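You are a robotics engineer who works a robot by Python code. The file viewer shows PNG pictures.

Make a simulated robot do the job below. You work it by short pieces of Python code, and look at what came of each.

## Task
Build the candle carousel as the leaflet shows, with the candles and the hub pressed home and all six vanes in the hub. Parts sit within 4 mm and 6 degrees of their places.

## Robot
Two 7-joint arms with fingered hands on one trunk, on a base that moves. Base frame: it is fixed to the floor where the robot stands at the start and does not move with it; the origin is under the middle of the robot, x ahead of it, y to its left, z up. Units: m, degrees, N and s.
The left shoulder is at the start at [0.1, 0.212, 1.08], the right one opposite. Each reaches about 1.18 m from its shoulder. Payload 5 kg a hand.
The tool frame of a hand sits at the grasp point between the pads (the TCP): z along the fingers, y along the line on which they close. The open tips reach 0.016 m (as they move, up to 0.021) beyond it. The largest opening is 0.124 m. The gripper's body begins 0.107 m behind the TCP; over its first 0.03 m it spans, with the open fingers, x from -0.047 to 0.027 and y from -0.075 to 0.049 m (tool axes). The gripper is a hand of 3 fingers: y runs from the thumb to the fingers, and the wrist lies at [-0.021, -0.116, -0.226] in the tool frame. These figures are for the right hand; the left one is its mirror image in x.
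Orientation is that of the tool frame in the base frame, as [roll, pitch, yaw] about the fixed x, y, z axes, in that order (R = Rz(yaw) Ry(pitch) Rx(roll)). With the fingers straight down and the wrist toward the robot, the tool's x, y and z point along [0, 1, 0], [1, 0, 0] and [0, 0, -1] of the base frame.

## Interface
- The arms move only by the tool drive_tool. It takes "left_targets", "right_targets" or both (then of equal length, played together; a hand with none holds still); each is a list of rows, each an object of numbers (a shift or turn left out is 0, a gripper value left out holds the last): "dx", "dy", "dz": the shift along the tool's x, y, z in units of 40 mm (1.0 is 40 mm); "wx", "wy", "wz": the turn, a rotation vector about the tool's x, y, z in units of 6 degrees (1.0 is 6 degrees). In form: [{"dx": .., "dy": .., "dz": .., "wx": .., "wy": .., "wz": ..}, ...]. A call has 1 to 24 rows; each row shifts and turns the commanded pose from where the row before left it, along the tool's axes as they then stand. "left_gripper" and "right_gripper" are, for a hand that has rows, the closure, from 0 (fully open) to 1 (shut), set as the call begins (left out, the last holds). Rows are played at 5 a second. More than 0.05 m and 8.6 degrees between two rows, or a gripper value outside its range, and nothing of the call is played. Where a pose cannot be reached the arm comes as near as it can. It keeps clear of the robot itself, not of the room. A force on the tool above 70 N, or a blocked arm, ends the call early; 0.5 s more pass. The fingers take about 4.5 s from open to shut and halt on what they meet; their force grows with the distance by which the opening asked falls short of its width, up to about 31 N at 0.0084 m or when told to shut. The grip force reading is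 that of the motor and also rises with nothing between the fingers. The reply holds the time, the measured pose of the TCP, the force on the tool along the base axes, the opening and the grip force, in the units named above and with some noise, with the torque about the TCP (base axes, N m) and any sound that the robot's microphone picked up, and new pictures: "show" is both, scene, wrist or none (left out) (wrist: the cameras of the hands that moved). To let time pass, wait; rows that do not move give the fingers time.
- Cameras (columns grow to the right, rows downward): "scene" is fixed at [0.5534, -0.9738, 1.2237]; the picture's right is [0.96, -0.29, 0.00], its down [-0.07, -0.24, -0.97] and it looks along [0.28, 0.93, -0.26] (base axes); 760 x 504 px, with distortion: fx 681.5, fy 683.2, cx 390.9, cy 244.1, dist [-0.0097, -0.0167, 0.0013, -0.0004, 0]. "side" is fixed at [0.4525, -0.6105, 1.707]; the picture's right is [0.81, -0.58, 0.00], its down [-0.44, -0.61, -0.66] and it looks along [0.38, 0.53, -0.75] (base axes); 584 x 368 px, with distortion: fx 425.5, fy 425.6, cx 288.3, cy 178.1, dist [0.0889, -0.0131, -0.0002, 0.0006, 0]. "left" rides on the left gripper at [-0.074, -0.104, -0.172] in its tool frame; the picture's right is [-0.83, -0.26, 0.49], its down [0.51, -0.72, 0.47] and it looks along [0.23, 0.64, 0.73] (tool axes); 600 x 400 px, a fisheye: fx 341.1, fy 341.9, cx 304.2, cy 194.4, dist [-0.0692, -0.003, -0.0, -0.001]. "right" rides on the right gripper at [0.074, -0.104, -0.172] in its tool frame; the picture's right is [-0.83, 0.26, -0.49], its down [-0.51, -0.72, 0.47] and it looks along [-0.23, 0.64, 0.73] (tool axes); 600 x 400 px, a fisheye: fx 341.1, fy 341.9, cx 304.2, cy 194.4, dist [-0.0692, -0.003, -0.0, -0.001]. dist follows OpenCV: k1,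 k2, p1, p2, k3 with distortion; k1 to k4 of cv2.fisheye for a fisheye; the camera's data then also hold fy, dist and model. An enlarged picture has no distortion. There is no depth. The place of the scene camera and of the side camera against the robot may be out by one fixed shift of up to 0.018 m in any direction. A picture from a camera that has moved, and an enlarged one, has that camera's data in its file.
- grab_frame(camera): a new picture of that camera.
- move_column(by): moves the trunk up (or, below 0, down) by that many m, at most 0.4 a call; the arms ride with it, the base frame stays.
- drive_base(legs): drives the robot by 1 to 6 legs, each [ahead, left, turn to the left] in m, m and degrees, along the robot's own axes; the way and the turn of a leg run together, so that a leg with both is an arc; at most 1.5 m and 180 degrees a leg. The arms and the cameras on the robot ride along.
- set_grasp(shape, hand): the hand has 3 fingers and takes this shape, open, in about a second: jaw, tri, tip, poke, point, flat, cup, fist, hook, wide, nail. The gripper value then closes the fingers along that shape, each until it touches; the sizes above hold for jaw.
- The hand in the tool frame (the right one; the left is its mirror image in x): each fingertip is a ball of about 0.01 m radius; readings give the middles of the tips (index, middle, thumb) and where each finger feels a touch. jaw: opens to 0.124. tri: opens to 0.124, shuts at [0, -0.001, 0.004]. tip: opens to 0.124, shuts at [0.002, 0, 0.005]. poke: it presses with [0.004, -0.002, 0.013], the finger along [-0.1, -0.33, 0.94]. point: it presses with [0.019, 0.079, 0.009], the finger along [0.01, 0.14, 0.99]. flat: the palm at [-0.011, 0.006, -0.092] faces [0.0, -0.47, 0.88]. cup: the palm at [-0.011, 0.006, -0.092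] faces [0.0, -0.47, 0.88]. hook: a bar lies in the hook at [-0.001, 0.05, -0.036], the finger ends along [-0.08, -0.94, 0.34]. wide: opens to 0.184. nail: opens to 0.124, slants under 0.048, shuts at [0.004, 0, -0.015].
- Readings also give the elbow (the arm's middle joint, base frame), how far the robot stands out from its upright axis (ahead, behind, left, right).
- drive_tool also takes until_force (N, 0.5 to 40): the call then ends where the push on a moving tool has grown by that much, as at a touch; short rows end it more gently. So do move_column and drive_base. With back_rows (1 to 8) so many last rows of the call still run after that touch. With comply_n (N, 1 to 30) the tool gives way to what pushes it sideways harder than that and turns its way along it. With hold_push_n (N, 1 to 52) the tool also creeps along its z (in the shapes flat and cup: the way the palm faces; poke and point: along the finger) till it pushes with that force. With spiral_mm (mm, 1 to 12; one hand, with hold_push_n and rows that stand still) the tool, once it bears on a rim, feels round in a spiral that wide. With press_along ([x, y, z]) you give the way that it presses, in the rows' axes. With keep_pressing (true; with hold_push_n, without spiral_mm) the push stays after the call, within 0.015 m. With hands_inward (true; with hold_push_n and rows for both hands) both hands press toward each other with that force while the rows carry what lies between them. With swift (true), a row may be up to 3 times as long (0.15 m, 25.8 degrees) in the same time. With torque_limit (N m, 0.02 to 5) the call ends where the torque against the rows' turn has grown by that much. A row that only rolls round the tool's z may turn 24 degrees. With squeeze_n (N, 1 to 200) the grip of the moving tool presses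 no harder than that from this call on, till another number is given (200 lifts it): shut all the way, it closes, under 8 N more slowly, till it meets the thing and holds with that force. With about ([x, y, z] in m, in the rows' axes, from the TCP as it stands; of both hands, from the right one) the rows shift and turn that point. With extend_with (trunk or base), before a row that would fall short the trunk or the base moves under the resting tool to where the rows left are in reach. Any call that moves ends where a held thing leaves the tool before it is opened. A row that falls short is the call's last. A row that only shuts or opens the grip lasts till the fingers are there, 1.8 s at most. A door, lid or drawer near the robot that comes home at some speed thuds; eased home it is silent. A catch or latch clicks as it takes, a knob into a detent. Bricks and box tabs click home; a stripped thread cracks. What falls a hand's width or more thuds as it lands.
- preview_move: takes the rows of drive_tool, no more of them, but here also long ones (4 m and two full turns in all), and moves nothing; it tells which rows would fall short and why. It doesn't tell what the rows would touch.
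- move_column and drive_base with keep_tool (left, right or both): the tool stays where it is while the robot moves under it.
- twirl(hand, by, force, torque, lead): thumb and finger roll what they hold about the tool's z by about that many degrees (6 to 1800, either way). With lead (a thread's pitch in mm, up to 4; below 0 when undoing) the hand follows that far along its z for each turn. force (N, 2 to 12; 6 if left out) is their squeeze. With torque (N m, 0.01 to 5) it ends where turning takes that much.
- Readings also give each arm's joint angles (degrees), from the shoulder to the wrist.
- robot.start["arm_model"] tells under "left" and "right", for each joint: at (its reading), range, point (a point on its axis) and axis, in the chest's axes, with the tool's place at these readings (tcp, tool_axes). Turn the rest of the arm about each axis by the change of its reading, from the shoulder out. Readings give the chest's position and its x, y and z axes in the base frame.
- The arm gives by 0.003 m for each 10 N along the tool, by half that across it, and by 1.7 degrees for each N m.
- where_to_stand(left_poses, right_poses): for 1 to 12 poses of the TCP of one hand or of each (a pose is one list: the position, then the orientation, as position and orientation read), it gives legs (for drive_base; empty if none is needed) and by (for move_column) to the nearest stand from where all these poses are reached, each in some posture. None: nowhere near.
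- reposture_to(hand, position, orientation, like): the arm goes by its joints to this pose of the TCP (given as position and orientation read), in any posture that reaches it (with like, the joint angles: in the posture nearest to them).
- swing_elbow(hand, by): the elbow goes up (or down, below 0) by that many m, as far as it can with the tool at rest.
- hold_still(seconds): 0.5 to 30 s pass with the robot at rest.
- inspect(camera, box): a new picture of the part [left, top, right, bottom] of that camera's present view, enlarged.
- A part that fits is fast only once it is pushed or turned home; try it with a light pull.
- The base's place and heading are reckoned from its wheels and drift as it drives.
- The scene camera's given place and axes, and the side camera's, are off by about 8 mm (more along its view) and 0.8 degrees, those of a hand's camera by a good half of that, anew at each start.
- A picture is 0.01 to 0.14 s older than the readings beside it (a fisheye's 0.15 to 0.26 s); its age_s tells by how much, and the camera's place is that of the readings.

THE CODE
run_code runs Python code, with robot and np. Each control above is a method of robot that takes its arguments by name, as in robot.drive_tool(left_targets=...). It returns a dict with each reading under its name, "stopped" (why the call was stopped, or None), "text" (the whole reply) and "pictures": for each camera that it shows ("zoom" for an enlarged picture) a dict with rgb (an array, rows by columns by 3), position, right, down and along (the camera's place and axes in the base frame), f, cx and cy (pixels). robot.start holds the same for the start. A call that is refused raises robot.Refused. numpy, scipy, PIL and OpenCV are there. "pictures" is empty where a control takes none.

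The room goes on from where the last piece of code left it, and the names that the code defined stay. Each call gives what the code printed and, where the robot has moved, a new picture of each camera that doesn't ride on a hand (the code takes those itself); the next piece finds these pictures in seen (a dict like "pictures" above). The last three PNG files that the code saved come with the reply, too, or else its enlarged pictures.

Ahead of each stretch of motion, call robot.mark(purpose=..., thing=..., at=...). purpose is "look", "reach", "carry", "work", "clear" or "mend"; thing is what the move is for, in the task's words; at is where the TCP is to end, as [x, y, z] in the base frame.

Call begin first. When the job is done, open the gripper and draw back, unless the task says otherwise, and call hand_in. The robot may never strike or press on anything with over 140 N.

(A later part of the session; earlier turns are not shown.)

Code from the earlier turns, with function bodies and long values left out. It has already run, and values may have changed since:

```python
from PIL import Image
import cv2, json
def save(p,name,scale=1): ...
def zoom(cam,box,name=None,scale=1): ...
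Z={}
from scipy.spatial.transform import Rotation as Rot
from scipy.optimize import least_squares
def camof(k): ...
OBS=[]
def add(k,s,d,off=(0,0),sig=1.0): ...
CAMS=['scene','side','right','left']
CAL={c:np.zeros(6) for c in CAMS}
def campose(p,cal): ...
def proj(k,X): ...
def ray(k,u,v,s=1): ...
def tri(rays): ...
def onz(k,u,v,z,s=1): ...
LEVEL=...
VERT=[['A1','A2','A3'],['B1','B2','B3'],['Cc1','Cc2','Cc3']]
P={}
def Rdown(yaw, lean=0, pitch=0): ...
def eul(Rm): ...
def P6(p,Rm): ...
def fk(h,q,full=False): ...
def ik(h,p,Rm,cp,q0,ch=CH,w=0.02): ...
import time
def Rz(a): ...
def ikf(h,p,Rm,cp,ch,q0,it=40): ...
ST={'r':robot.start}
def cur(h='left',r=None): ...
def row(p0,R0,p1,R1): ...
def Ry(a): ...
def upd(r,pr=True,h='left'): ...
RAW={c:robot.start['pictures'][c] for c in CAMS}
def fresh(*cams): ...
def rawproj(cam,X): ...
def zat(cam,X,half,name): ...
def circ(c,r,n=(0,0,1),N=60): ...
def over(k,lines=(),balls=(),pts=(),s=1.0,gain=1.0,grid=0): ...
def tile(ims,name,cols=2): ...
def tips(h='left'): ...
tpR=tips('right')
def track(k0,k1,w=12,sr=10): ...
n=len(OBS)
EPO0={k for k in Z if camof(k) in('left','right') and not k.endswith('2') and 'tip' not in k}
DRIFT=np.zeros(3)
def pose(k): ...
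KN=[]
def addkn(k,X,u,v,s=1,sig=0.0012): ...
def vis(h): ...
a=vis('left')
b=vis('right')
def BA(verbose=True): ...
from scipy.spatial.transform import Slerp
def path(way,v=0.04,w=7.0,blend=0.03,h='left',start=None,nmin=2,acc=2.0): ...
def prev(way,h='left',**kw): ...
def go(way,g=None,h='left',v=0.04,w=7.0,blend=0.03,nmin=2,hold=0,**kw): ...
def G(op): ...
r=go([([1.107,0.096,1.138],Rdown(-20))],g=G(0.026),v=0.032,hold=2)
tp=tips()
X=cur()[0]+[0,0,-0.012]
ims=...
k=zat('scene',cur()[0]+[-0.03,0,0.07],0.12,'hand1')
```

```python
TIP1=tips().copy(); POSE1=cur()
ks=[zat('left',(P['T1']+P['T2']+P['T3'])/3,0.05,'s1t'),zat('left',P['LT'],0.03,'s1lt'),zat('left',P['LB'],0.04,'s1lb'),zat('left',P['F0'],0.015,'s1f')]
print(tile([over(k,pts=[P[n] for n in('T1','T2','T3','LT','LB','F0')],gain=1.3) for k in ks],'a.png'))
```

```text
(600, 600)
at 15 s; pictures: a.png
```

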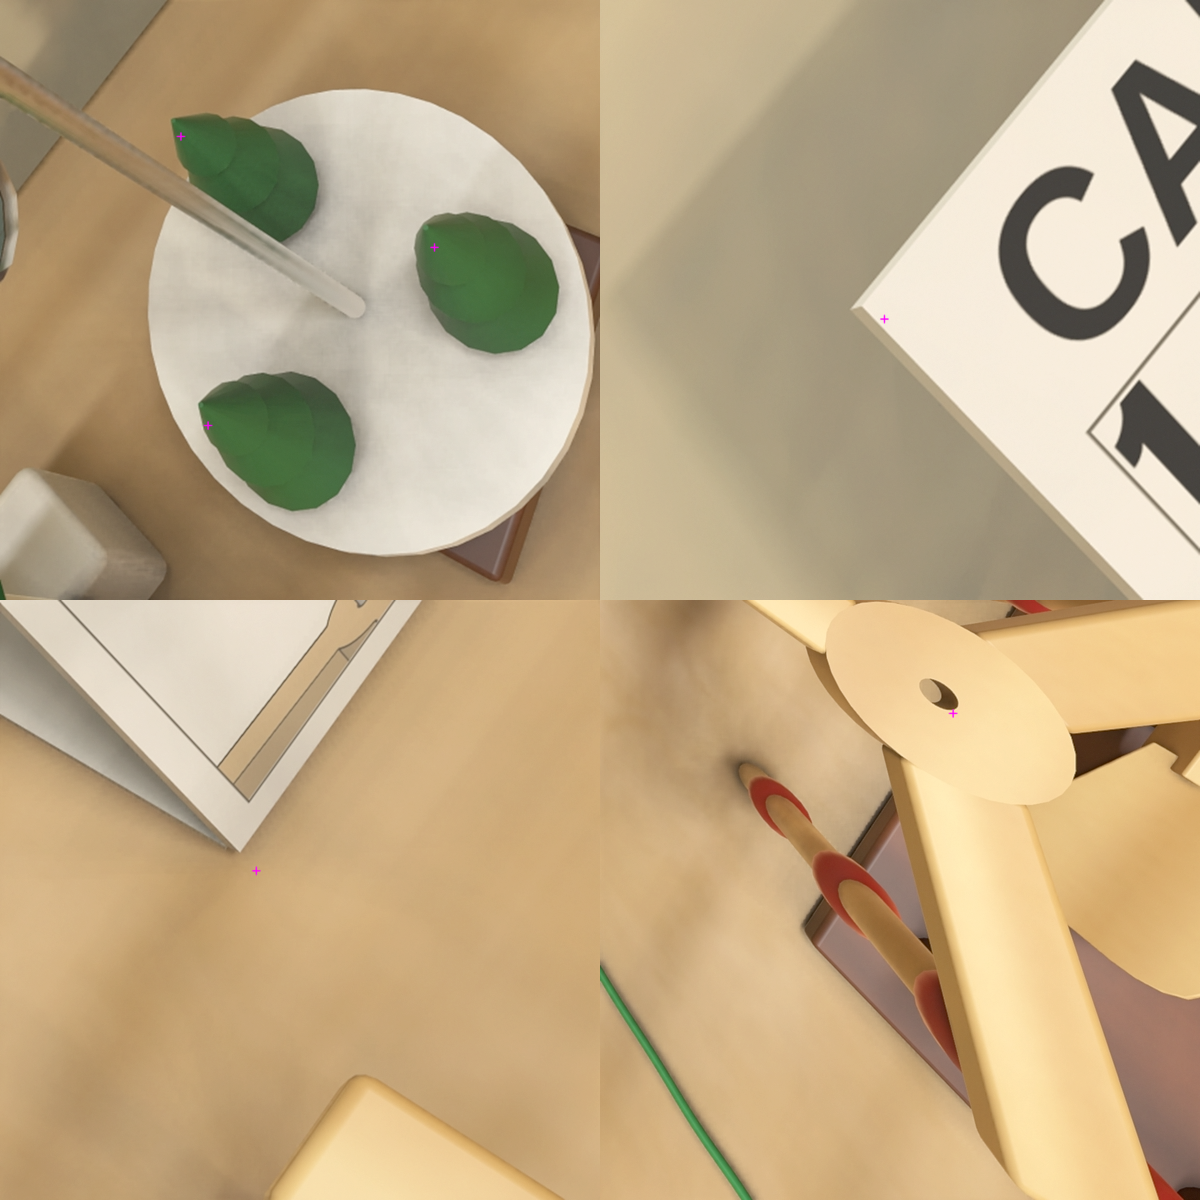

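```python
add('l_s1t',1,dict(T3=(174,120),T2=(426,229),T1=(201,406)),sig=2)
add('l_s1lt',1,dict(LT=(260,307)),sig=5);add('l_s1lb',1,dict(LB=(240,251)),sig=2);add('l_s1f',1,dict(F0=(339,94)),sig=2)
OBS[:]=[o for o in OBS if not(o[1]=='S')]
add('l_s1',1,dict(S=(328.5,265)),sig=2);add('sc_s1',1,dict(S=(409.5,378)),sig=1.5);add('si_s1',1.3,dict(S=(403,340)),sig=1.5)
add('l_fr',2,dict(S=(56.5,237)),sig=1.5)
add('l_s1',1,dict(I1=(217,97)),sig=4);add('sc_s1',1,dict(I1=(546,203),Th1=(198,193)),sig=3);add('si_s1',1.3,dict(I1=(544,175),Th1=(212,208)),sig=3)
KN[:]=[k[:4]+(0.0025,) for k in KN]
addkn('sc_s1',TIP1[0],546,203,sig=0.002);addkn('sc_s1',TIP1[2],198,193,sig=0.002);addkn('si_s1',TIP1[0],544,175,1.3,sig=0.002);addkn('si_s1',TIP1[2],212,208,1.3,sig=0.002)
t=time.time();BA(['S','B0','F0','K1','K2','K3','W1','W2','W3','C1','HUB','TA','TB','T1','T2','T3']);print(time.time()-t)
for n in('I1','Th1','S'): print(n,POSE1[1].T@(P[n]-POSE1[0]))
```

```text
rms 0.720734360188011 drift [-0.      0.0038 -0.0084]
scene [ -9.1324 -14.9111 -18.1147] [-0.4724  0.7203  0.9048]
side [  0.8682   2.2666 -22.1118] [-0.3734  0.4323 -0.0143]
right [ 2.2516  1.8664 -7.0842] [-0.1208  0.0092  0.4861]
left [-0.7908  3.0943 12.321 ] [-0.102   0.2412 -0.1321]
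  big r_base2 HW1 [ 0.5407 -1.5165]
  big l_tray2 TB [-0.236   2.4198]
known mm [('sc_tip0', [-0.1, -0.4]), ('sc_tip0', [-0.6, -1.1]), ('si_tip0', [-0.0, 1.4]), ('si_tip2', [1.2, -1.6]), ('l_tip0', [1.1, -0.1]), ('l_tip0', [0.2, -0.9]), ('l_tip2', [-2.2, -5.5]), ('sc_rtip0', [2.0, 0.2]), ('sc_rtip2', [5.3, -0.7]), ('si_rtip0', [0.4, -2.5]), ('r_rtip0', [-2.4, -0.9]), ('r_rtip0', [-1.7, -1.6]), ('r_rtip2', [0.9, -6.4]), ('sc_s1', [-2.8, -0.3]), ('sc_s1', [-2.7, -0.4]), ('si_s1', [-2.2, 1.5]), ('si_s1', [-2.2, 0.6])]
S [1.1139 0.0944 1.1062]
B0 [ 0.8786 -0.3616  0.9027]
F0 [0.9044 0.0212 1.0413]
K1 [0.6874 0.074  0.9688]
K2 [0.7436 0.0788 0.9688]
K3 [0.7998 0.0834 0.9687]
W1 [ 0.8345 -0.3005  0.8967]
W2 [ 0.9537 -0.3539  0.8966]
W3 [ 0.8477 -0.4305  0.8967]
C1 [ 0.9108 -0.29    0.8966]
HUB [ 0.9829 -0.1843  0.8881]
TA [0.657  0.0998 0.8673]
TB [ 0.683  -0.2175  0.8674]
T1 [1.1017 0.1236 0.9707]
T2 [1.0942 0.0684 0.9709]
T3 [1.146  0.0891 0.9709]
1.8424501419067383
I1 [0.0012 0.0252 0.0058]
Th1 [ 0.0023 -0.0214  0.0041]
S [0.0023 0.0079 0.0291]
at 15 s; pictures: none, as the robot has not moved
```

```python
p,Rm=cur(); tgt=p+Rm@[0.0012,0.005,0]; tgt[2]=1.088
r=go([(tgt,Rm)],g=G(0.014),v=0.015,hold=2); print(r['left_fingertips'])
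fresh('left'); tp=tips(); X=cur()[0]+[0,0,0.0]
rod=[[P['S'],P['S']-[0,0,0.19]]]
ims=[over(zat(c,X,0.03,'s2'),lines=rod,gain=1.4,s=1 if c!='side' else 1.3) for c in('scene','side','left')]
print(tile(ims,'a.png'))
```

```text
t 16.6 stopped: None pos [1.1126, 0.0939, 1.0903] ori [-180.0, 0.0, 70.0] F [0.3, -0.6, -0.7] M [0.0, -0.02, 0.03] gap 0.0139 grip 0.1
   > left_mean force: [-0.39, -0.19, -0.21]
   > right_mean force: [-0.1, 0.01, 0.31]
   > left joints allow a turn about the tool's z of: [40.0, -110.0]
[[-0.0024, 0.017, 0.0058], [0.013, -0.0042, -0.0571], [-0.0002, -0.0184, 0.0041]]
(760, 600)
at 17 s; pictures: scene, side, a.png
```

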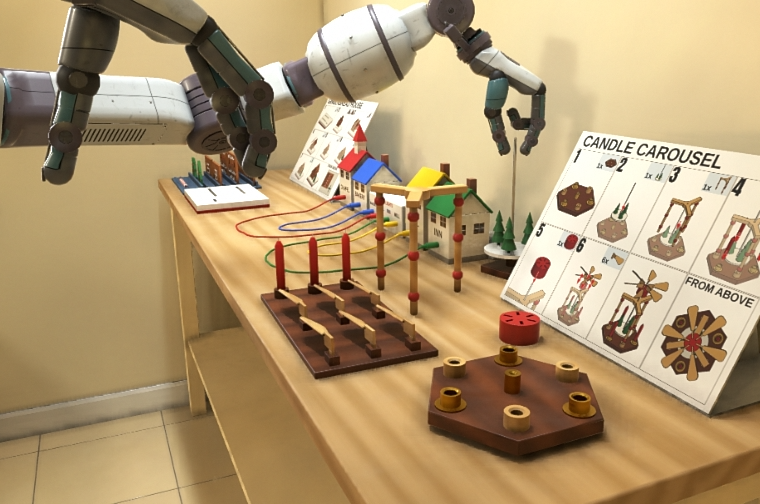

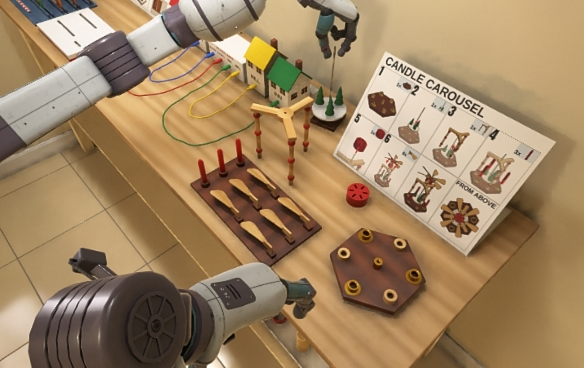

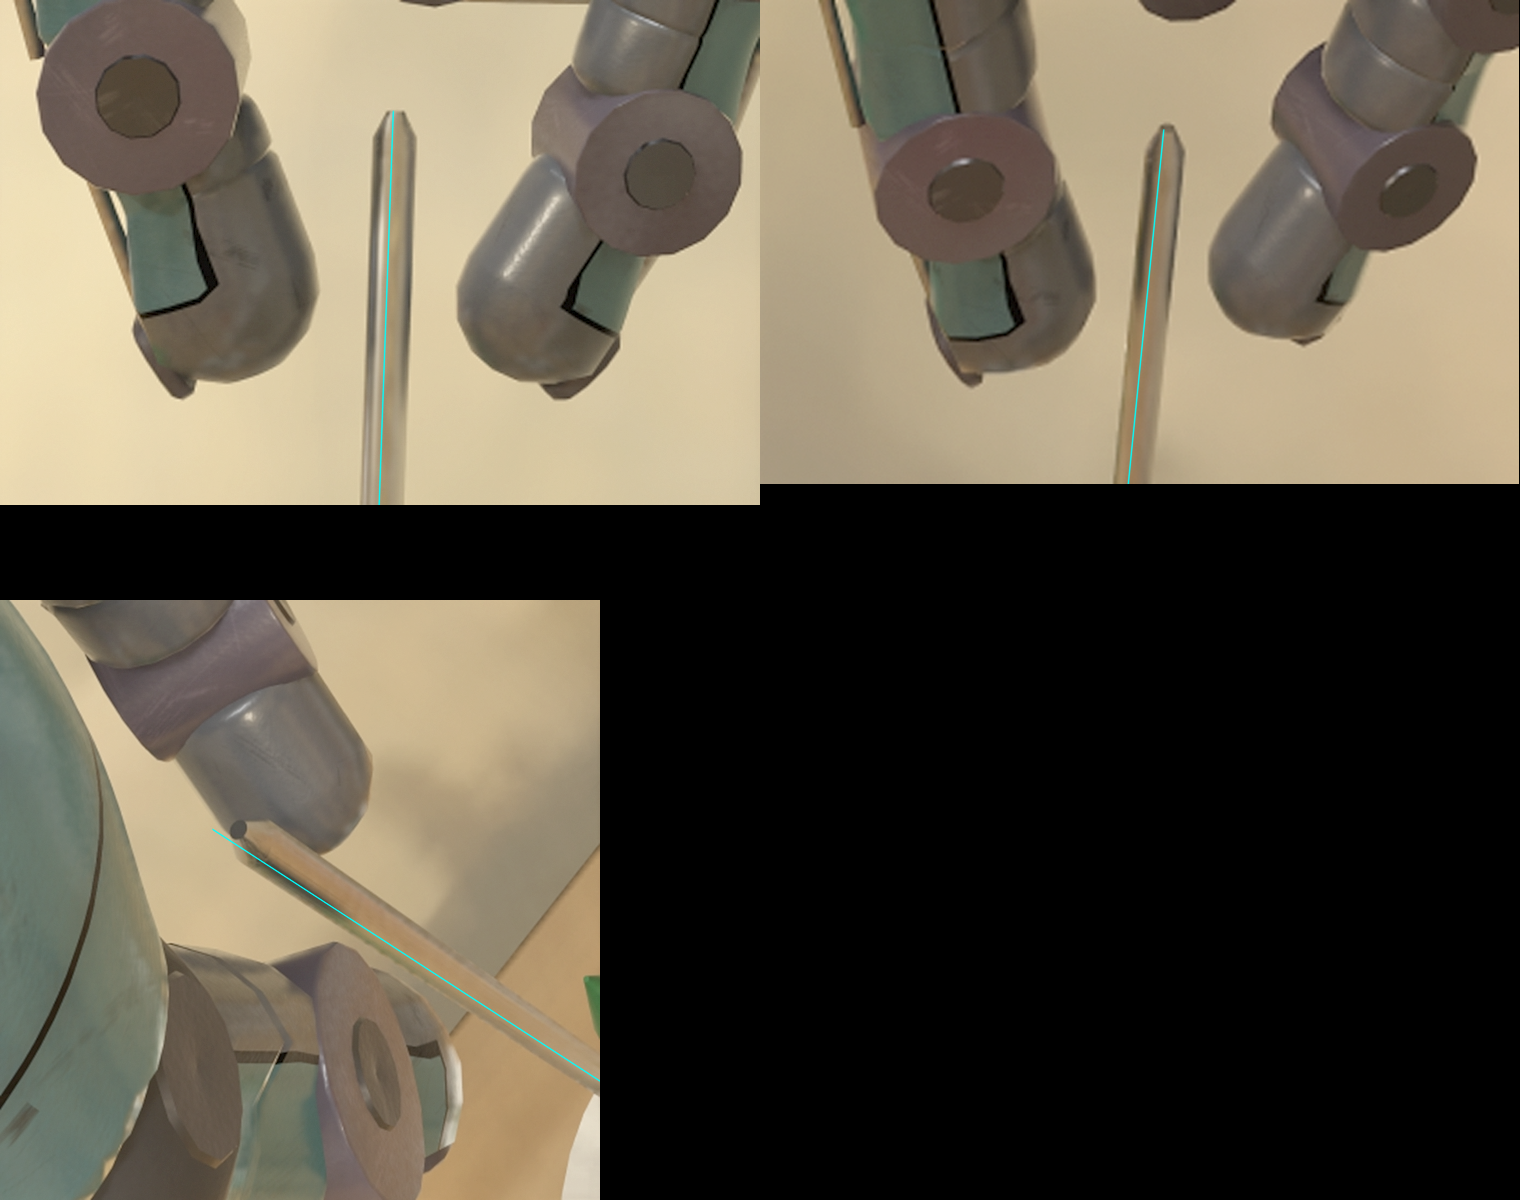

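```python
def T2(*obs):
    rs=[ray(*o) for o in obs]; X=tri(rs); e=[np.linalg.norm(np.cross(X-c,d))*1000 for c,d in rs]; return X,np.round(e,2)
d1=T2(('sc_s1',647,89),('si_s1',662,98,1.3)); d2=T2(('sc_s2',660,174),('si_s2',648,190,1.3)); print(d1,d2,d2[0]-d1[0],cur()[0]-POSE1[0])
d1=T2(('sc_s1',120,22),('si_s1',164,104,1.3)); d2=T2(('sc_s2',138,96),('si_s2',206,190,1.3)); print(d1,d2,d2[0]-d1[0])
I=T2(('sc_s2',540,299),('si_s2',525,262,1.3)); Th=T2(('sc_s2',226,290),('si_s2',250,288,1.3)); S2=T2(('sc_s2',395,111),('si_s2',407,127,1.3))
p,Rm=cur()
for a in(I,Th,S2): print(Rm.T@(a[0]-p),a[1])
print(Z['l_s2']['position'],RAW['left']['position'],p+Rm@[-0.074,-0.104,-0.172])
print(Z['l_s1']['position'],POSE1[0]+POSE1[1]@[-0.074,-0.104,-0.172])
for i in range(4):
    r=robot.grab_frame(camera='left'); print(r['pictures']['left']['position'],r['text'][:200])
```

```text
(array([1.1362, 0.073 , 1.1455]), array([0.03, 0.03])) (array([1.1367, 0.0729, 1.1002]), array([0.09, 0.09])) [ 0.0005 -0.0001 -0.0453] [ 0.0069 -0.001  -0.045 ]
(array([1.071 , 0.098 , 1.1548]), array([0.04, 0.04])) (array([1.0817, 0.0944, 1.1093]), array([0.08, 0.08])) [ 0.0106 -0.0036 -0.0455]
[-0.0007  0.0188  0.0055] [0.31 0.31]
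[ 0.0022 -0.0172  0.0048] [0.06 0.06]
[ 0.0011  0.0015 -0.0159] [0.16 0.16]
[0.9896 0.0614 1.2629] [0.9896 0.0614 1.2628] [0.9896 0.0599 1.2623]
[0.9857 0.062  1.3078] [0.9827 0.0609 1.3073]
[0.9896 0.0614 1.2628] taken
[0.9896 0.0614 1.2628] taken
[0.9896 0.0614 1.2628] taken
[0.9896 0.0614 1.2628] taken
at 17 s; pictures: none, as the robot has not moved
```

```python
add('l_s2',1,dict(S=(238,230)),sig=2)
add('l_s2',1,dict(I2=(293,176)),sig=5);add('sc_s2',1,dict(I2=(540,299)),sig=3);add('si_s2',1.3,dict(I2=(525,262)),sig=3)
for c in CAMS: CAL[c]=np.concatenate([CAL[c][:6],[0.]])
def foc(k): return Z[k]['f']*(1+CAL[camof(k)][6])
def proj(k,X):
    c,Rm=pose(k); p=Z[k]; x=(np.asarray(X)-c)@Rm; f=foc(k)
    return np.stack([f*x[...,0]/x[...,2]+p['cx'],f*x[...,1]/x[...,2]+p['cy']],-1)
def ray(k,u,v,s=1):
    u=(u+.5)/s-.5; v=(v+.5)/s-.5
    c,Rm=pose(k); p=Z[k]; f=foc(k); d=Rm@np.array([(u-p['cx'])/f,(v-p['cy'])/f,1]); return c,d/np.linalg.norm(d)
def BA(verbose=True,sf=0.01):
    names=sorted({o[1] for o in OBS}); names=[n for n in names if sum(o[1]==n for o in OBS)>1]
    obs=[o for o in OBS if o[1] in names]
    X0=np.array([P[n] if n in P else tri([ray(o[0],o[2],o[3]) for o in obs if o[1]==n]) for n in names]); ix={n:i for i,n in enumerate(names)}
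    keys=sorted({o[0] for o in obs}); G_={k:[o for o in obs if o[0]==k] for k in keys}
    GI={k:(np.array([ix[o[1]] for o in G_[k]]),np.array([[o[2],o[3]] for o in G_[k]]),np.array([o[4] for o in G_[k]])) for k in keys}
    cache={}
    def res(x):
        for i,c in enumerate(CAMS): CAL[c]=x[7*i:7*i+7].copy()
        DRIFT[:]=x[28:31]
        key=x[:31].tobytes()
        if key not in cache:
            kn=[(proj(k,X_)-[u,v])/Z[k]['f']*((X_-pose(k)[0])@pose(k)[1][:,2])/sg for k,X_,u,v,sg in KN]
            cache.clear(); cache[key]=({k:pose(k) for k in keys},kn)
        ps,kn=cache[key]
        X=x[31:].reshape(-1,3); r=list(kn)
        for k in keys:
            I,uv,sg=GI[k]; c,Rm=ps[k]; y=(X[I]-c)@Rm
            r.append(((foc(k)*y[:,:2]/y[:,2:]+[Z[k]['cx'],Z[k]['cy']]-uv)/(0.6*sg[:,None])).ravel())
        for c in CAMS:
            st,sr=(np.array([0.012,0.012,0.016]),0.01) if c in('scene','side') else (np.array([0.003,0.003,0.006]),0.005)
            r.append(CAL[c][:3]/st); r.append(CAL[c][3:6]/sr); r.append(CAL[c][6:]/sf)
        r.append(DRIFT/0.01)
        for g in LEVEL:
            z=X[[ix[n] for n in g],2]; r.append((z-z.mean())/0.0002)
        for g in VERT:
            z=X[[ix[n] for n in g],:2]; r.append(((z-z.mean(0))/0.0002).ravel())
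        return np.concatenate(r)
    s=least_squares(res,np.concatenate([CAL[c] for c in CAMS]+[DRIFT,X0.ravel()]),loss='soft_l1',x_scale=0.001,max_nfev=40)
    r=res(s.x); X=s.x[31:].reshape(-1,3)
    for n in names: P[n]=X[ix[n]].copy()
    print('rms',np.sqrt((r**2).mean()),'cost',s.cost,'drift',DRIFT)
    for c in CAMS: print(c,CAL[c][:3]*1000,np.degrees(CAL[c][3:6]),CAL[c][6]*100)
    for o in obs:
        e=proj(o[0],P[o[1]])-o[2:4]
        if np.linalg.norm(e)>1.5*o[4]: print('  big',o[0],o[1],e)
    print('known mm',[(k,np.round(r[2*i:2*i+2]*sg*1000,1).tolist()) for i,(k,_,_,_,sg) in enumerate(KN)])
    for n in (names if verbose is True else verbose or []): print(n,P[n])
BA([],sf=1e-5)
BA(['S','B0','F0','K1','K2','K3','W1','W2','W3','C1','HUB','TA','TB','T1','T2','T3'])
```

```text
rms 1.0626145758116403 cost 133.0883753244189 drift [-0.      0.0038 -0.0084]
scene [ -9.2697 -15.1005 -18.2048] [-0.4883  0.7227  0.9296] -4.726649601213599e-06
side [  1.1303   1.739  -22.2162] [-0.4011  0.4073  0.0055] 5.541176398491751e-07
right [ 2.1526  1.7407 -7.3133] [-0.1416  0.001   0.4829] -1.5086147241160519e-06
left [-1.3339  3.0251 12.3438] [-0.1445  0.2725 -0.1178] -5.19510067462044e-06
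  big r_base2 HW1 [ 0.5449 -1.5009]
  big l_tray2 TB [-0.2625  2.437 ]
  big l_s2 S [-21.4756  -0.1587]
  big l_s2 I2 [ -1.8797 -12.9202]
known mm [('sc_tip0', [-0.1, -0.5]), ('sc_tip0', [-0.6, -1.1]), ('si_tip0', [0.1, 1.6]), ('si_tip2', [1.3, -1.4]), ('l_tip0', [1.5, -0.3]), ('l_tip0', [0.6, -1.0]), ('l_tip2', [-1.7, -5.5]), ('sc_rtip0', [2.1, 0.3]), ('sc_rtip2', [5.4, -0.5]), ('si_rtip0', [0.5, -2.3]), ('r_rtip0', [-2.3, -0.9]), ('r_rtip0', [-1.6, -1.6]), ('r_rtip2', [1.0, -6.5]), ('sc_s1', [-2.8, -0.5]), ('sc_s1', [-2.7, -0.6]), ('si_s1', [-2.1, 1.4]), ('si_s1', [-2.1, 0.6])]
rms 1.05198138299628 cost 131.41456002060124 drift [-0.      0.0039 -0.0084]
scene [ -8.3542 -14.4009 -13.9442] [-0.4585  0.6723  0.9424] -0.4495908643387888
side [  2.1407   2.1621 -19.3459] [-0.3813  0.3506  0.0147] -0.29402475021618185
right [ 2.5353  1.7663 -7.3881] [-0.1353 -0.0434  0.4673] 0.07238493708185272
left [-1.5015  2.87   13.1844] [-0.1956  0.2717 -0.1222] -0.2894143025989469
  big r_base2 HW1 [ 0.5435 -1.5038]
  big l_tray2 TB [-0.2993  2.2966]
  big l_s2 S [-21.2511   0.0943]
  big l_s2 I2 [ -1.6716 -12.9443]
known mm [('sc_tip0', [0.1, -0.3]), ('sc_tip0', [-0.3, -1.0]), ('si_tip0', [0.1, 1.6]), ('si_tip2', [1.3, -1.4]), ('l_tip0', [1.7, -0.3]), ('l_tip0', [0.7, -1.1]), ('l_tip2', [-1.5, -5.3]), ('sc_rtip0', [1.4, -0.2]), ('sc_rtip2', [4.1, -1.0]), ('si_rtip0', [0.1, -2.1]), ('r_rtip0', [-2.5, -0.9]), ('r_rtip0', [-1.7, -1.6]), ('r_rtip2', [0.7, -6.4]), ('sc_s1', [-2.9, -0.5]), ('sc_s1', [-2.7, -0.5]), ('si_s1', [-2.1, 1.5]), ('si_s1', [-2.1, 0.6])]
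S [1.1141 0.0946 1.106 ]
B0 [ 0.8785 -0.3614  0.9024]
F0 [0.9046 0.0217 1.041 ]
K1 [0.6873 0.0746 0.9686]
K2 [0.7435 0.0794 0.9686]
K3 [0.7997 0.084  0.9685]
W1 [ 0.8345 -0.3003  0.8963]
W2 [ 0.9536 -0.3537  0.8963]
W3 [ 0.8476 -0.4303  0.8965]
C1 [ 0.9107 -0.2898  0.8963]
HUB [ 0.9829 -0.184   0.8877]
TA [0.6566 0.1004 0.867 ]
TB [ 0.6829 -0.2174  0.8672]
T1 [1.1019 0.1243 0.9702]
T2 [1.0944 0.069  0.9705]
T3 [1.1463 0.0898 0.9705]
at 17 s; pictures: none, as the robot has not moved
```

```python
fresh('left'); X=cur()[0]
ks=[zat('left',X,0.03,'s3'),zat('left',(P['T1']+P['T2']+P['T3'])/3,0.05,'s3t'),zat('left',P['LT'],0.03,'s3lt'),zat('left',P['LB'],0.04,'s3lb')]
print(tile([over(k,pts=[P[n] for n in('T1','T2','T3','LT','LB','S')],gain=1.3) for k in ks],'a.png'))
for k in('l_s1','l_s1t','l_s2','l_s3'): print(k,{a:v for a,v in Z[k].items() if a!='rgb'})
```

```text
(600, 600)
l_s1 {'position': array([0.9857, 0.062 , 1.3078]), 'right': array([-0.5313, -0.6898, -0.4918]), 'down': array([-0.5041,  0.724 , -0.4708]), 'along': array([ 0.6809, -0.0022, -0.7324]), 'f': 1633.8, 'cx': 266.2, 'cy': -103.8, 'age_s': 0.187}
l_s1t {'position': array([0.9857, 0.062 , 1.3078]), 'right': array([-0.5313, -0.6898, -0.4918]), 'down': array([-0.5041,  0.724 , -0.4708]), 'along': array([ 0.6809, -0.0022, -0.7324]), 'f': 1614.1, 'cx': -111.9, 'cy': -320.4, 'age_s': 0.187}
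l_s2 {'position': array([0.9896, 0.0614, 1.2629]), 'right': array([-0.5314, -0.69  , -0.4915]), 'down': array([-0.5047,  0.7238, -0.4706]), 'along': array([ 0.6804, -0.0021, -0.7328]), 'f': 1873.1, 'cx': 330.8, 'cy': -85.6, 'age_s': 0.171}
l_s3 {'position': array([0.9896, 0.0614, 1.2628]), 'right': array([-0.5315, -0.69  , -0.4914]), 'down': array([-0.5047,  0.7238, -0.4706]), 'along': array([ 0.6803, -0.0021, -0.7329]), 'f': 1875.6, 'cx': 324.9, 'cy': -85.7, 'age_s': 0.181}
at 17 s; pictures: a.png
```

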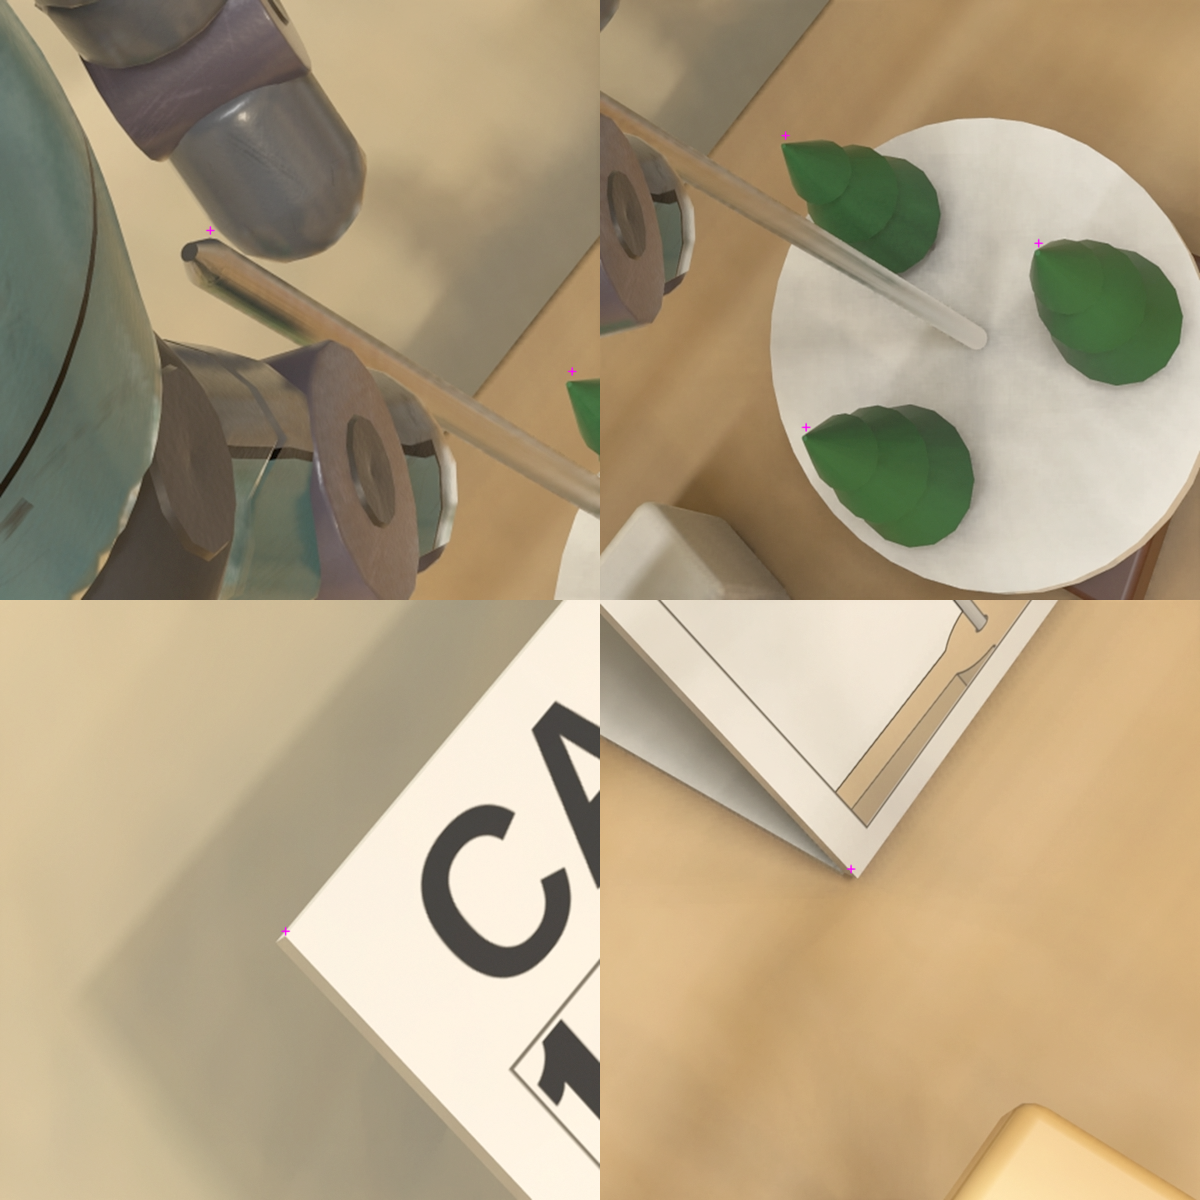

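```python
ims=[]
for i in range(2):
    ims+= [over(zat(c,X,0.03,f's4{i}'),lines=rod,gain=1.4,s=1 if c!='side' else 1.3) for c in('scene','side')]
    time.sleep(1.0)
print(tile(ims,'a.png'))
r=robot.preview_move(left_targets=[{'dx':0.0}]); print(r['text'], r.keys()); print(tips())
```

```text
(760, 505)
every row is in reach
left fingertips at the last pose, as now bent (base frame): [[1.127, 0.088, 1.085], [1.112, 0.109, 1.147], [1.095, 0.102, 1.086]] dict_keys(['stopped', 'text', 'every row is in reach', 'left fingertips at the last pose, as now bent (base frame)', 'pictures'])
[[1.1278 0.0858 1.0845]
 [1.1131 0.1076 1.1474]
 [1.0952 0.1    1.0862]]
at 17 s; pictures: scene, side, a.png
```

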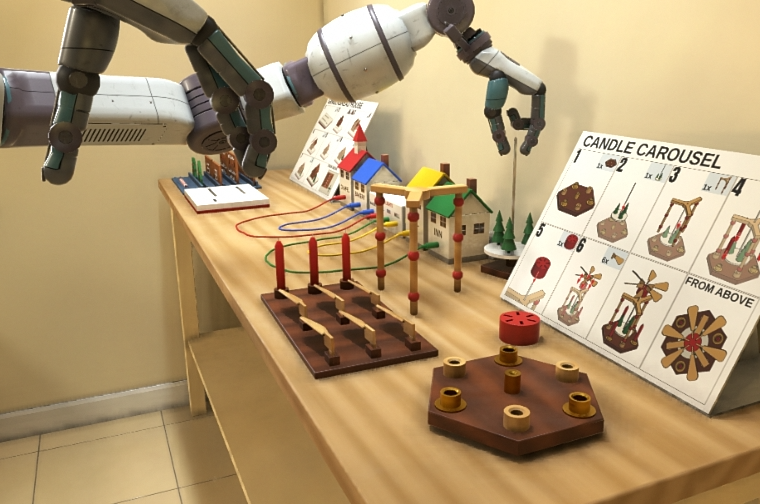

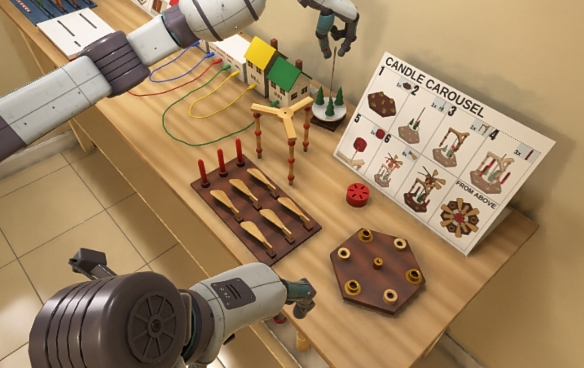

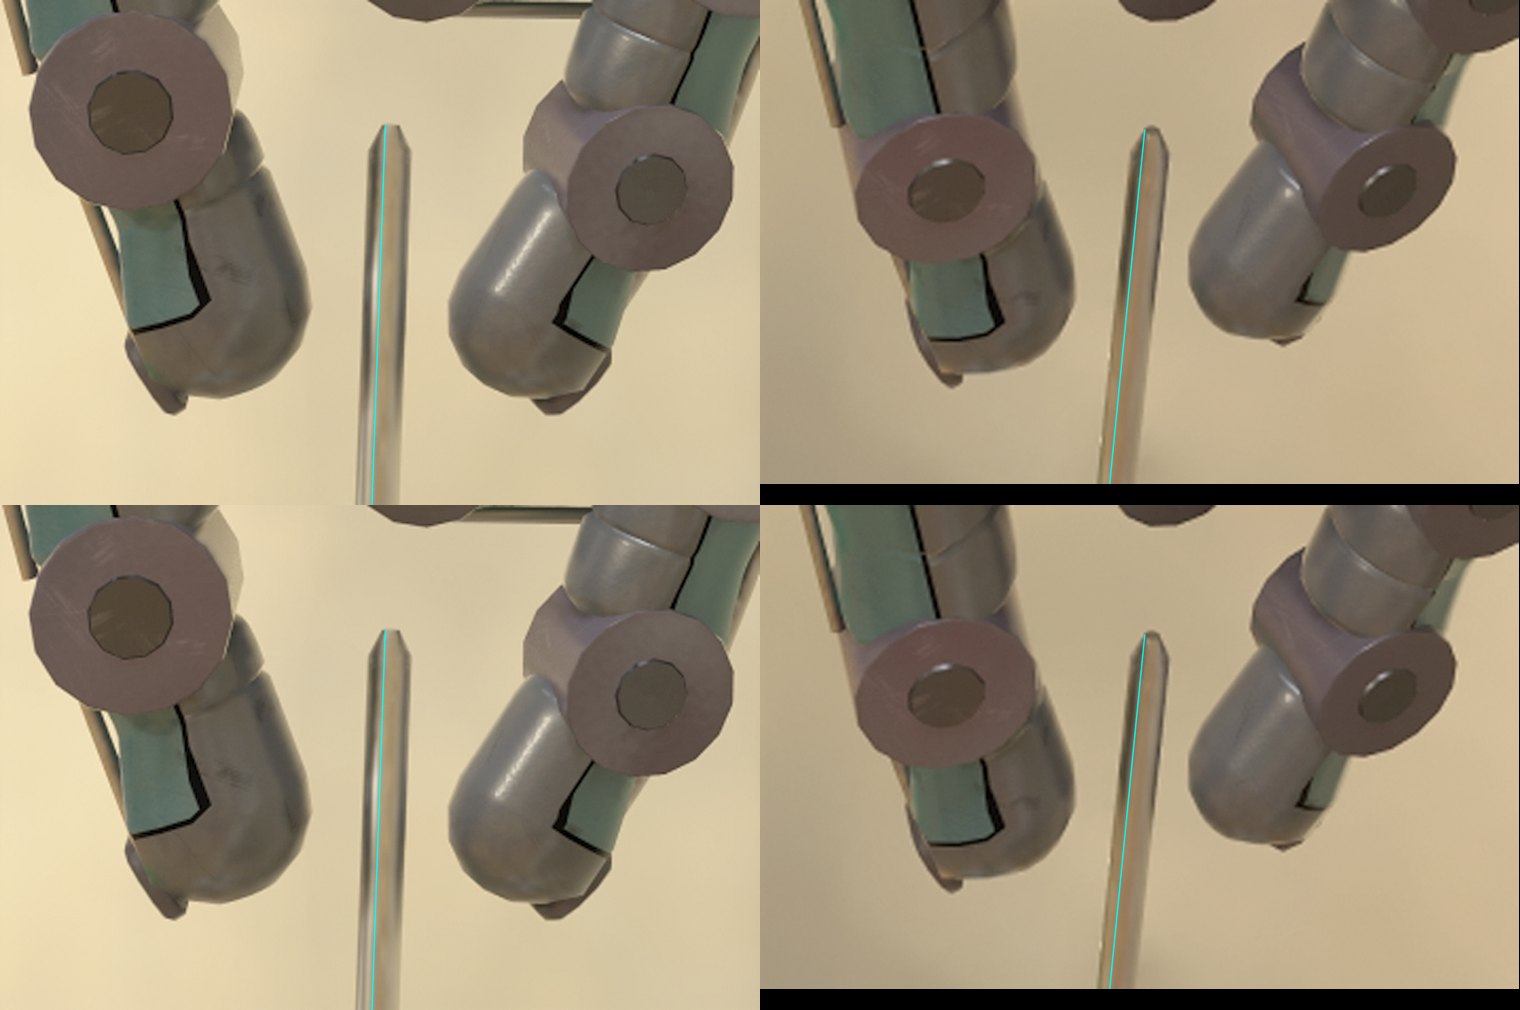

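```python
OBS[:]=[o for o in OBS if not(o[0].startswith('l_s1') or o[0]=='l_s2' or o[1] in('I1','I2','Th1'))]
KN[:]=[k for k in KN if not k[0].endswith('_s1') and k[0] not in('l_tip2','r_rtip2')]
add('l_s3',1,dict(S=(189.5,251)),sig=2);add('l_s3t',1,dict(T3=(184,145),T2=(436,252),T1=(205,437)),sig=2)
add('l_s3lt',1,dict(LT=(286,335)),sig=6);add('l_s3lb',1,dict(LB=(258,277)),sig=2)
add('l_s3',1,dict(I3=(287,180)),sig=5);add('sc_s41',1,dict(I3=(531,314),Th3=(218,306)),sig=3);add('si_s41',1.3,dict(I3=(505,263),Th3=(230,289)),sig=3)
RC_T=Rdown(0).T@campose(robot.start['pictures']['left'],np.zeros(7))[1]; PC_T=np.array([-0.074,-0.104,-0.172])
def tcp_from(p):
    c,Rc=campose(p,np.zeros(7)); Rm=Rc@RC_T.T; return c-Rm@PC_T,Rm
_cur=cur
def cur(h='left',r=None):
    if h=='left' and r is None: return tcp_from(RAW['left'])
    return _cur(h,r)
def settle(s=0.8):
    time.sleep(s); fresh('left','right')
tp=tips(); print(cur()[0],tp)
addkn('sc_s41',tp[0],531,314,sig=0.002);addkn('sc_s41',tp[2],218,306,sig=0.002);addkn('si_s41',tp[0],505,263,1.3,sig=0.002);addkn('si_s41',tp[2],230,289,1.3,sig=0.002);addkn('l_s3',tp[0],287,180,sig=0.002)
BA(['S','B0','F0','K1','K2','K3','W1','W2','W3','C1','HUB','TA','TB','T1','T2','T3'],sf=0.003)
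p,Rm=cur()
for n in('I3','Th3','S'): print(n,Rm.T@(P[n]-p))
```

```text
[1.1123 0.0951 1.0905] [[1.1274 0.087  1.0847]
 [1.1129 0.1088 1.1476]
 [1.0949 0.1012 1.0864]]
rms 0.6931971533465889 cost 100.46610086619378 drift [-0.0001  0.0039 -0.0084]
scene [ -6.1731 -15.1668 -11.848 ] [-0.4514  0.5556  0.8644] -0.1672504034237662
side [  2.6219   2.6579 -17.1323] [-0.3     0.3246 -0.1488] -0.06980496906370251
right [ 1.8732  0.5238 -4.607 ] [ 0.0025 -0.0686  0.3916] 0.03525715978087834
left [ 0.2134  2.4634 13.8701] [-0.186   0.151  -0.2548] -0.15596411841359348
  big r_base2 HW1 [ 0.4967 -1.5037]
  big l_tray2 TB [-0.1978  2.4628]
  big si_s41 I3 [-2.6747  3.7981]
known mm [('sc_tip0', [-0.0, -0.4]), ('sc_tip0', [-0.5, -1.1]), ('si_tip0', [-0.1, 1.0]), ('si_tip2', [0.4, -2.2]), ('l_tip0', [0.5, 0.0]), ('l_tip0', [-0.6, -0.7]), ('sc_rtip0', [-0.3, 0.1]), ('sc_rtip2', [1.6, -0.8]), ('si_rtip0', [-0.5, -0.5]), ('r_rtip0', [-1.5, 0.8]), ('r_rtip0', [-0.6, 0.4]), ('sc_s41', [-0.3, 0.4]), ('sc_s41', [-0.2, -0.5]), ('si_s41', [-0.7, 1.1]), ('si_s41', [0.3, 0.3]), ('l_s3', [-0.0, -0.3])]
S [1.113  0.0959 1.1062]
B0 [ 0.8793 -0.3596  0.9036]
F0 [0.904  0.0217 1.0416]
K1 [0.6878 0.0734 0.9695]
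K2 [0.7437 0.0784 0.9695]
K3 [0.7996 0.0831 0.9694]
W1 [ 0.8353 -0.2989  0.8975]
W2 [ 0.9542 -0.3518  0.8975]
W3 [ 0.8488 -0.4283  0.8976]
C1 [ 0.9113 -0.2882  0.8975]
HUB [ 0.9828 -0.1828  0.8891]
TA [0.6574 0.0991 0.8684]
TB [ 0.6843 -0.2167  0.8685]
T1 [1.1001 0.1238 0.9714]
T2 [1.0931 0.0691 0.9715]
T3 [1.1441 0.0899 0.9717]
I3 [-0.0023  0.0173  0.0054]
Th3 [ 0.0014 -0.018   0.0048]
S [ 0.001   0.0004 -0.0157]
at 17 s; pictures: none, as the robot has not moved
```

```python
def rel(d=(0,0,0),w=(0,0,0),n=1,g=None,hold=0,tool=False,pr=True,**kw):
    p,Rm=cur(); d=np.array(d,float); w=np.array(w,float)
    if not tool: d=Rm.T@d; w=Rm.T@w
    rows=[dict(zip(('dx','dy','dz','wx','wy','wz'),[float(a) for a in(*(d/0.04/n),*(w/6/n))]))]*n+[{'dx':0.0}]*hold
    a={'left_targets':rows}
    if g is not None: a['left_gripper']=g
    r=upd(robot.drive_tool(**a,**kw),pr=pr); fresh('left'); return r
rel([0.0017,0.0003,0],tool=True,pr=False)
r=rel(g=1.0,squeeze_n=16); print(r['left_fingertips'])
settle(); X=cur()[0]; print(X)
rod=[[P['S'],P['S']-[0,0,0.19]]]
ims=[over(zat(c,X,0.03,'s5'),lines=rod,gain=1.4,s=1 if c!='side' else 1.3) for c in('scene','side','left')]
ims.append(over(zat('scene',P['S']-[0,0,0.19],0.06,'s5b'),lines=rod,pts=[P[n] for n in('T1','T2','T3')]))
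print(tile(ims,'a.png'))
```

```text
t 18.8 stopped: None pos [1.1115, 0.0966, 1.0899] ori [-180.0, 0.0, 70.0] F [0.0, -0.1, 0.1] M [-0.01, -0.01, 0.0] gap 0.0015 grip 0.7
   > left_mean force: [0.05, -0.05, 0.09]
   > right_mean force: [0.26, -0.11, -0.15]
   > left joints allow a turn about the tool's z of: [40.0, -110.0]
[[-0.0037, 0.0077, 0.0046], [0.0126, -0.0054, -0.0619], [0.0007, -0.0086, 0.002]]
[1.1129 0.0965 1.0907]
(760, 600)
at 19 s; pictures: scene, side, a.png
```

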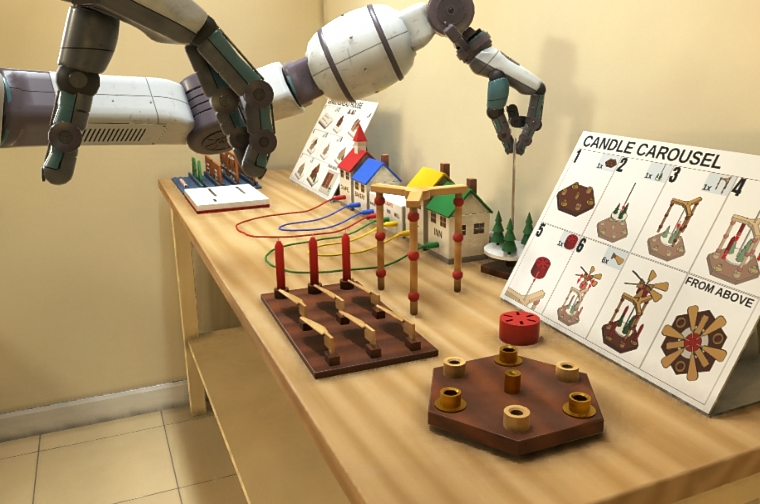

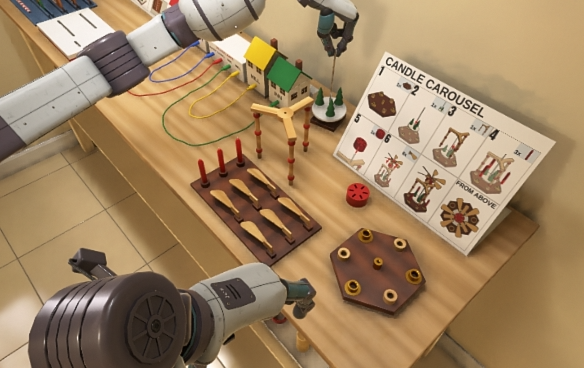

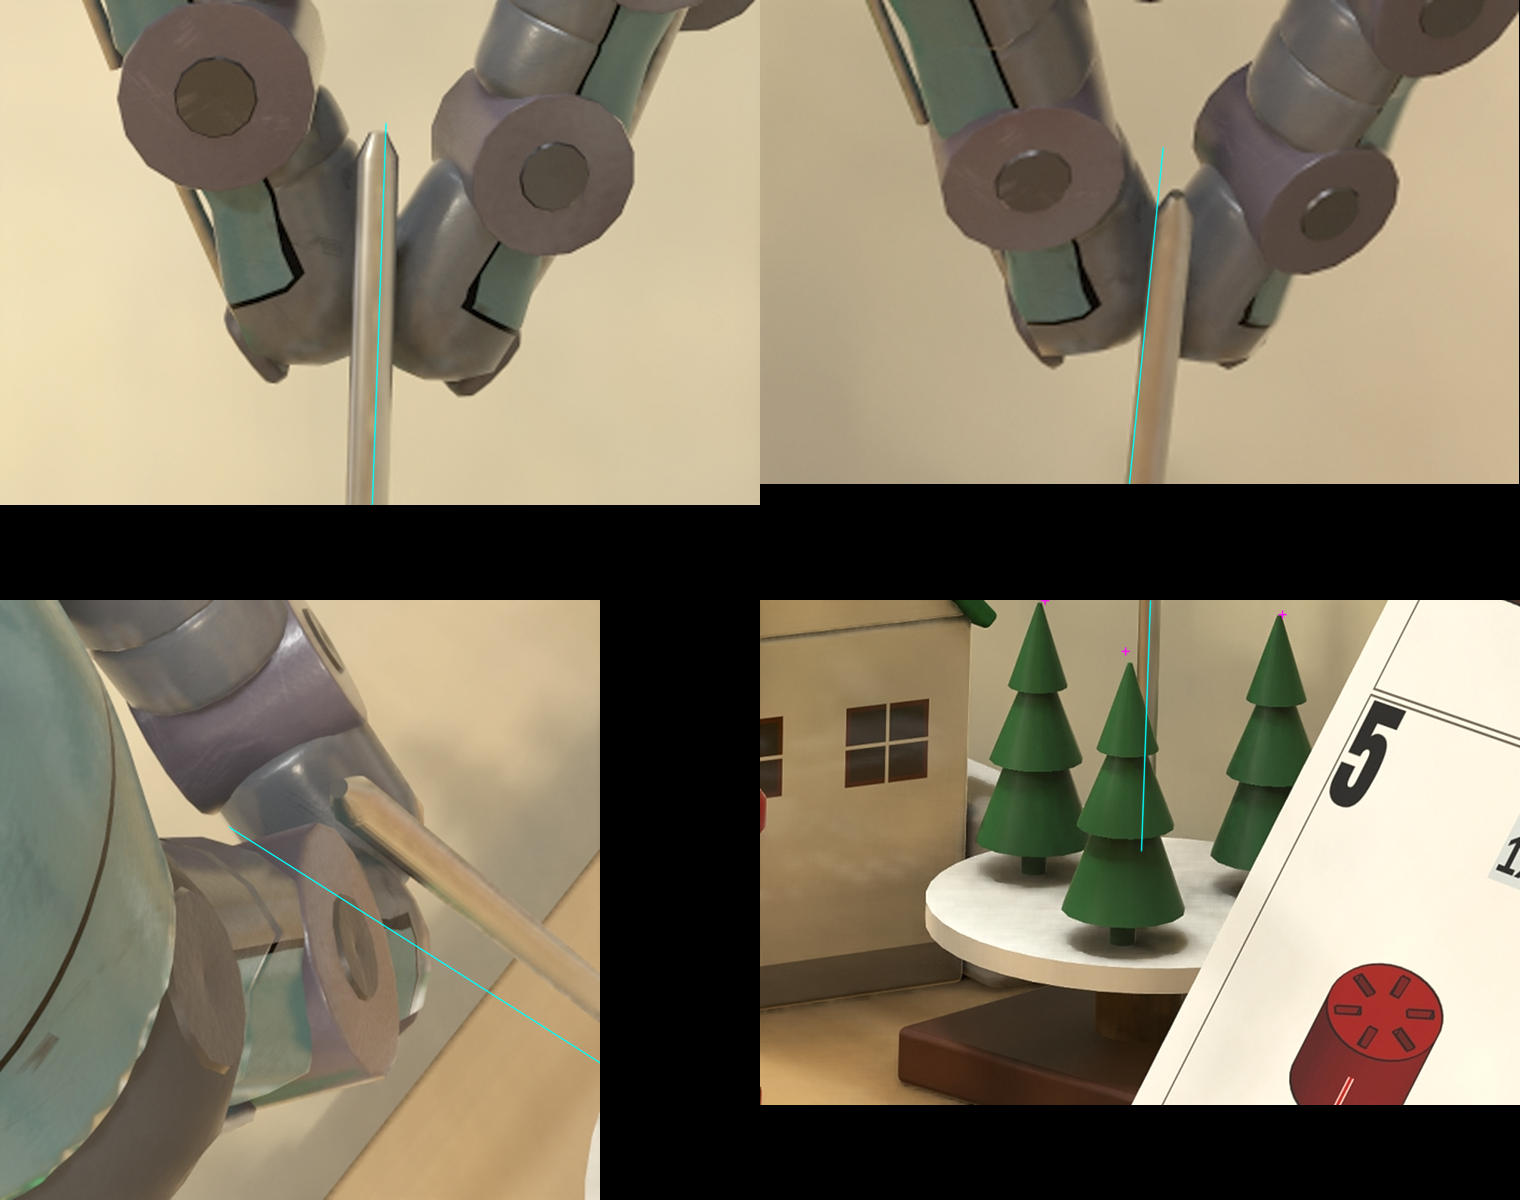

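```python
robot.mark(purpose='mend',thing='spindle with turntable',at=[1.085,0.102,1.14])
rel(g=G(0.022))
p,Rm=cur()
r=go([(p+[0,0,0.04],Rm),(p+[-0.028,0.006,0.05],Rm)],v=0.02,blend=0.01)
r=upd(robot.set_grasp(shape='tri',hand='left')); print(r['left_fingertips'])
settle()
ims=[over(zat(c,P['S'],0.03,'s6'),lines=rod,gain=1.4,s=1 if c!='side' else 1.3) for c in('scene','side','left')]
ims.append(over(zat('scene',P['S']-[0,0,0.18],0.06,'s6b'),lines=rod,pts=[P[n] for n in('T1','T2','T3')]))
print(tile(ims,'a.png'))
```

```text
t 19.8 stopped: None pos [1.1116, 0.0965, 1.0898] ori [-180.0, 0.0, 70.0] F [-0.3, 0.7, -0.3] M [-0.02, -0.03, 0.04] gap 0.0216 grip 0.1
   > left_mean force: [-0.12, -0.11, 0.0]
   > right_mean force: [-0.18, 0.17, -0.34]
   > left joints allow a turn about the tool's z of: [40.0, -110.0]
t 21.4 stopped: None pos [1.0841, 0.1026, 1.1383] ori [180.0, -0.1, 70.0] F [-0.5, 0.3, 0.2] M [0.01, 0.01, 0.02] gap 0.0218 grip 0.0
   > left joints allow a turn about the tool's z of: [50.0, -120.0]
t 22.3 stopped: None pos [1.0841, 0.1025, 1.1382] ori [-179.9, 0.0, 69.9] F [0.2, 1.1, 0.7] M [-0.01, -0.04, 0.01] gap 0.1135 grip 0.1
[[-0.0121, 0.0707, 0.0051], [0.0127, 0.0638, 0.0052], [-0.0001, -0.0709, 0.002]]
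(760, 600)
at 23 s; pictures: scene, side, a.png
```

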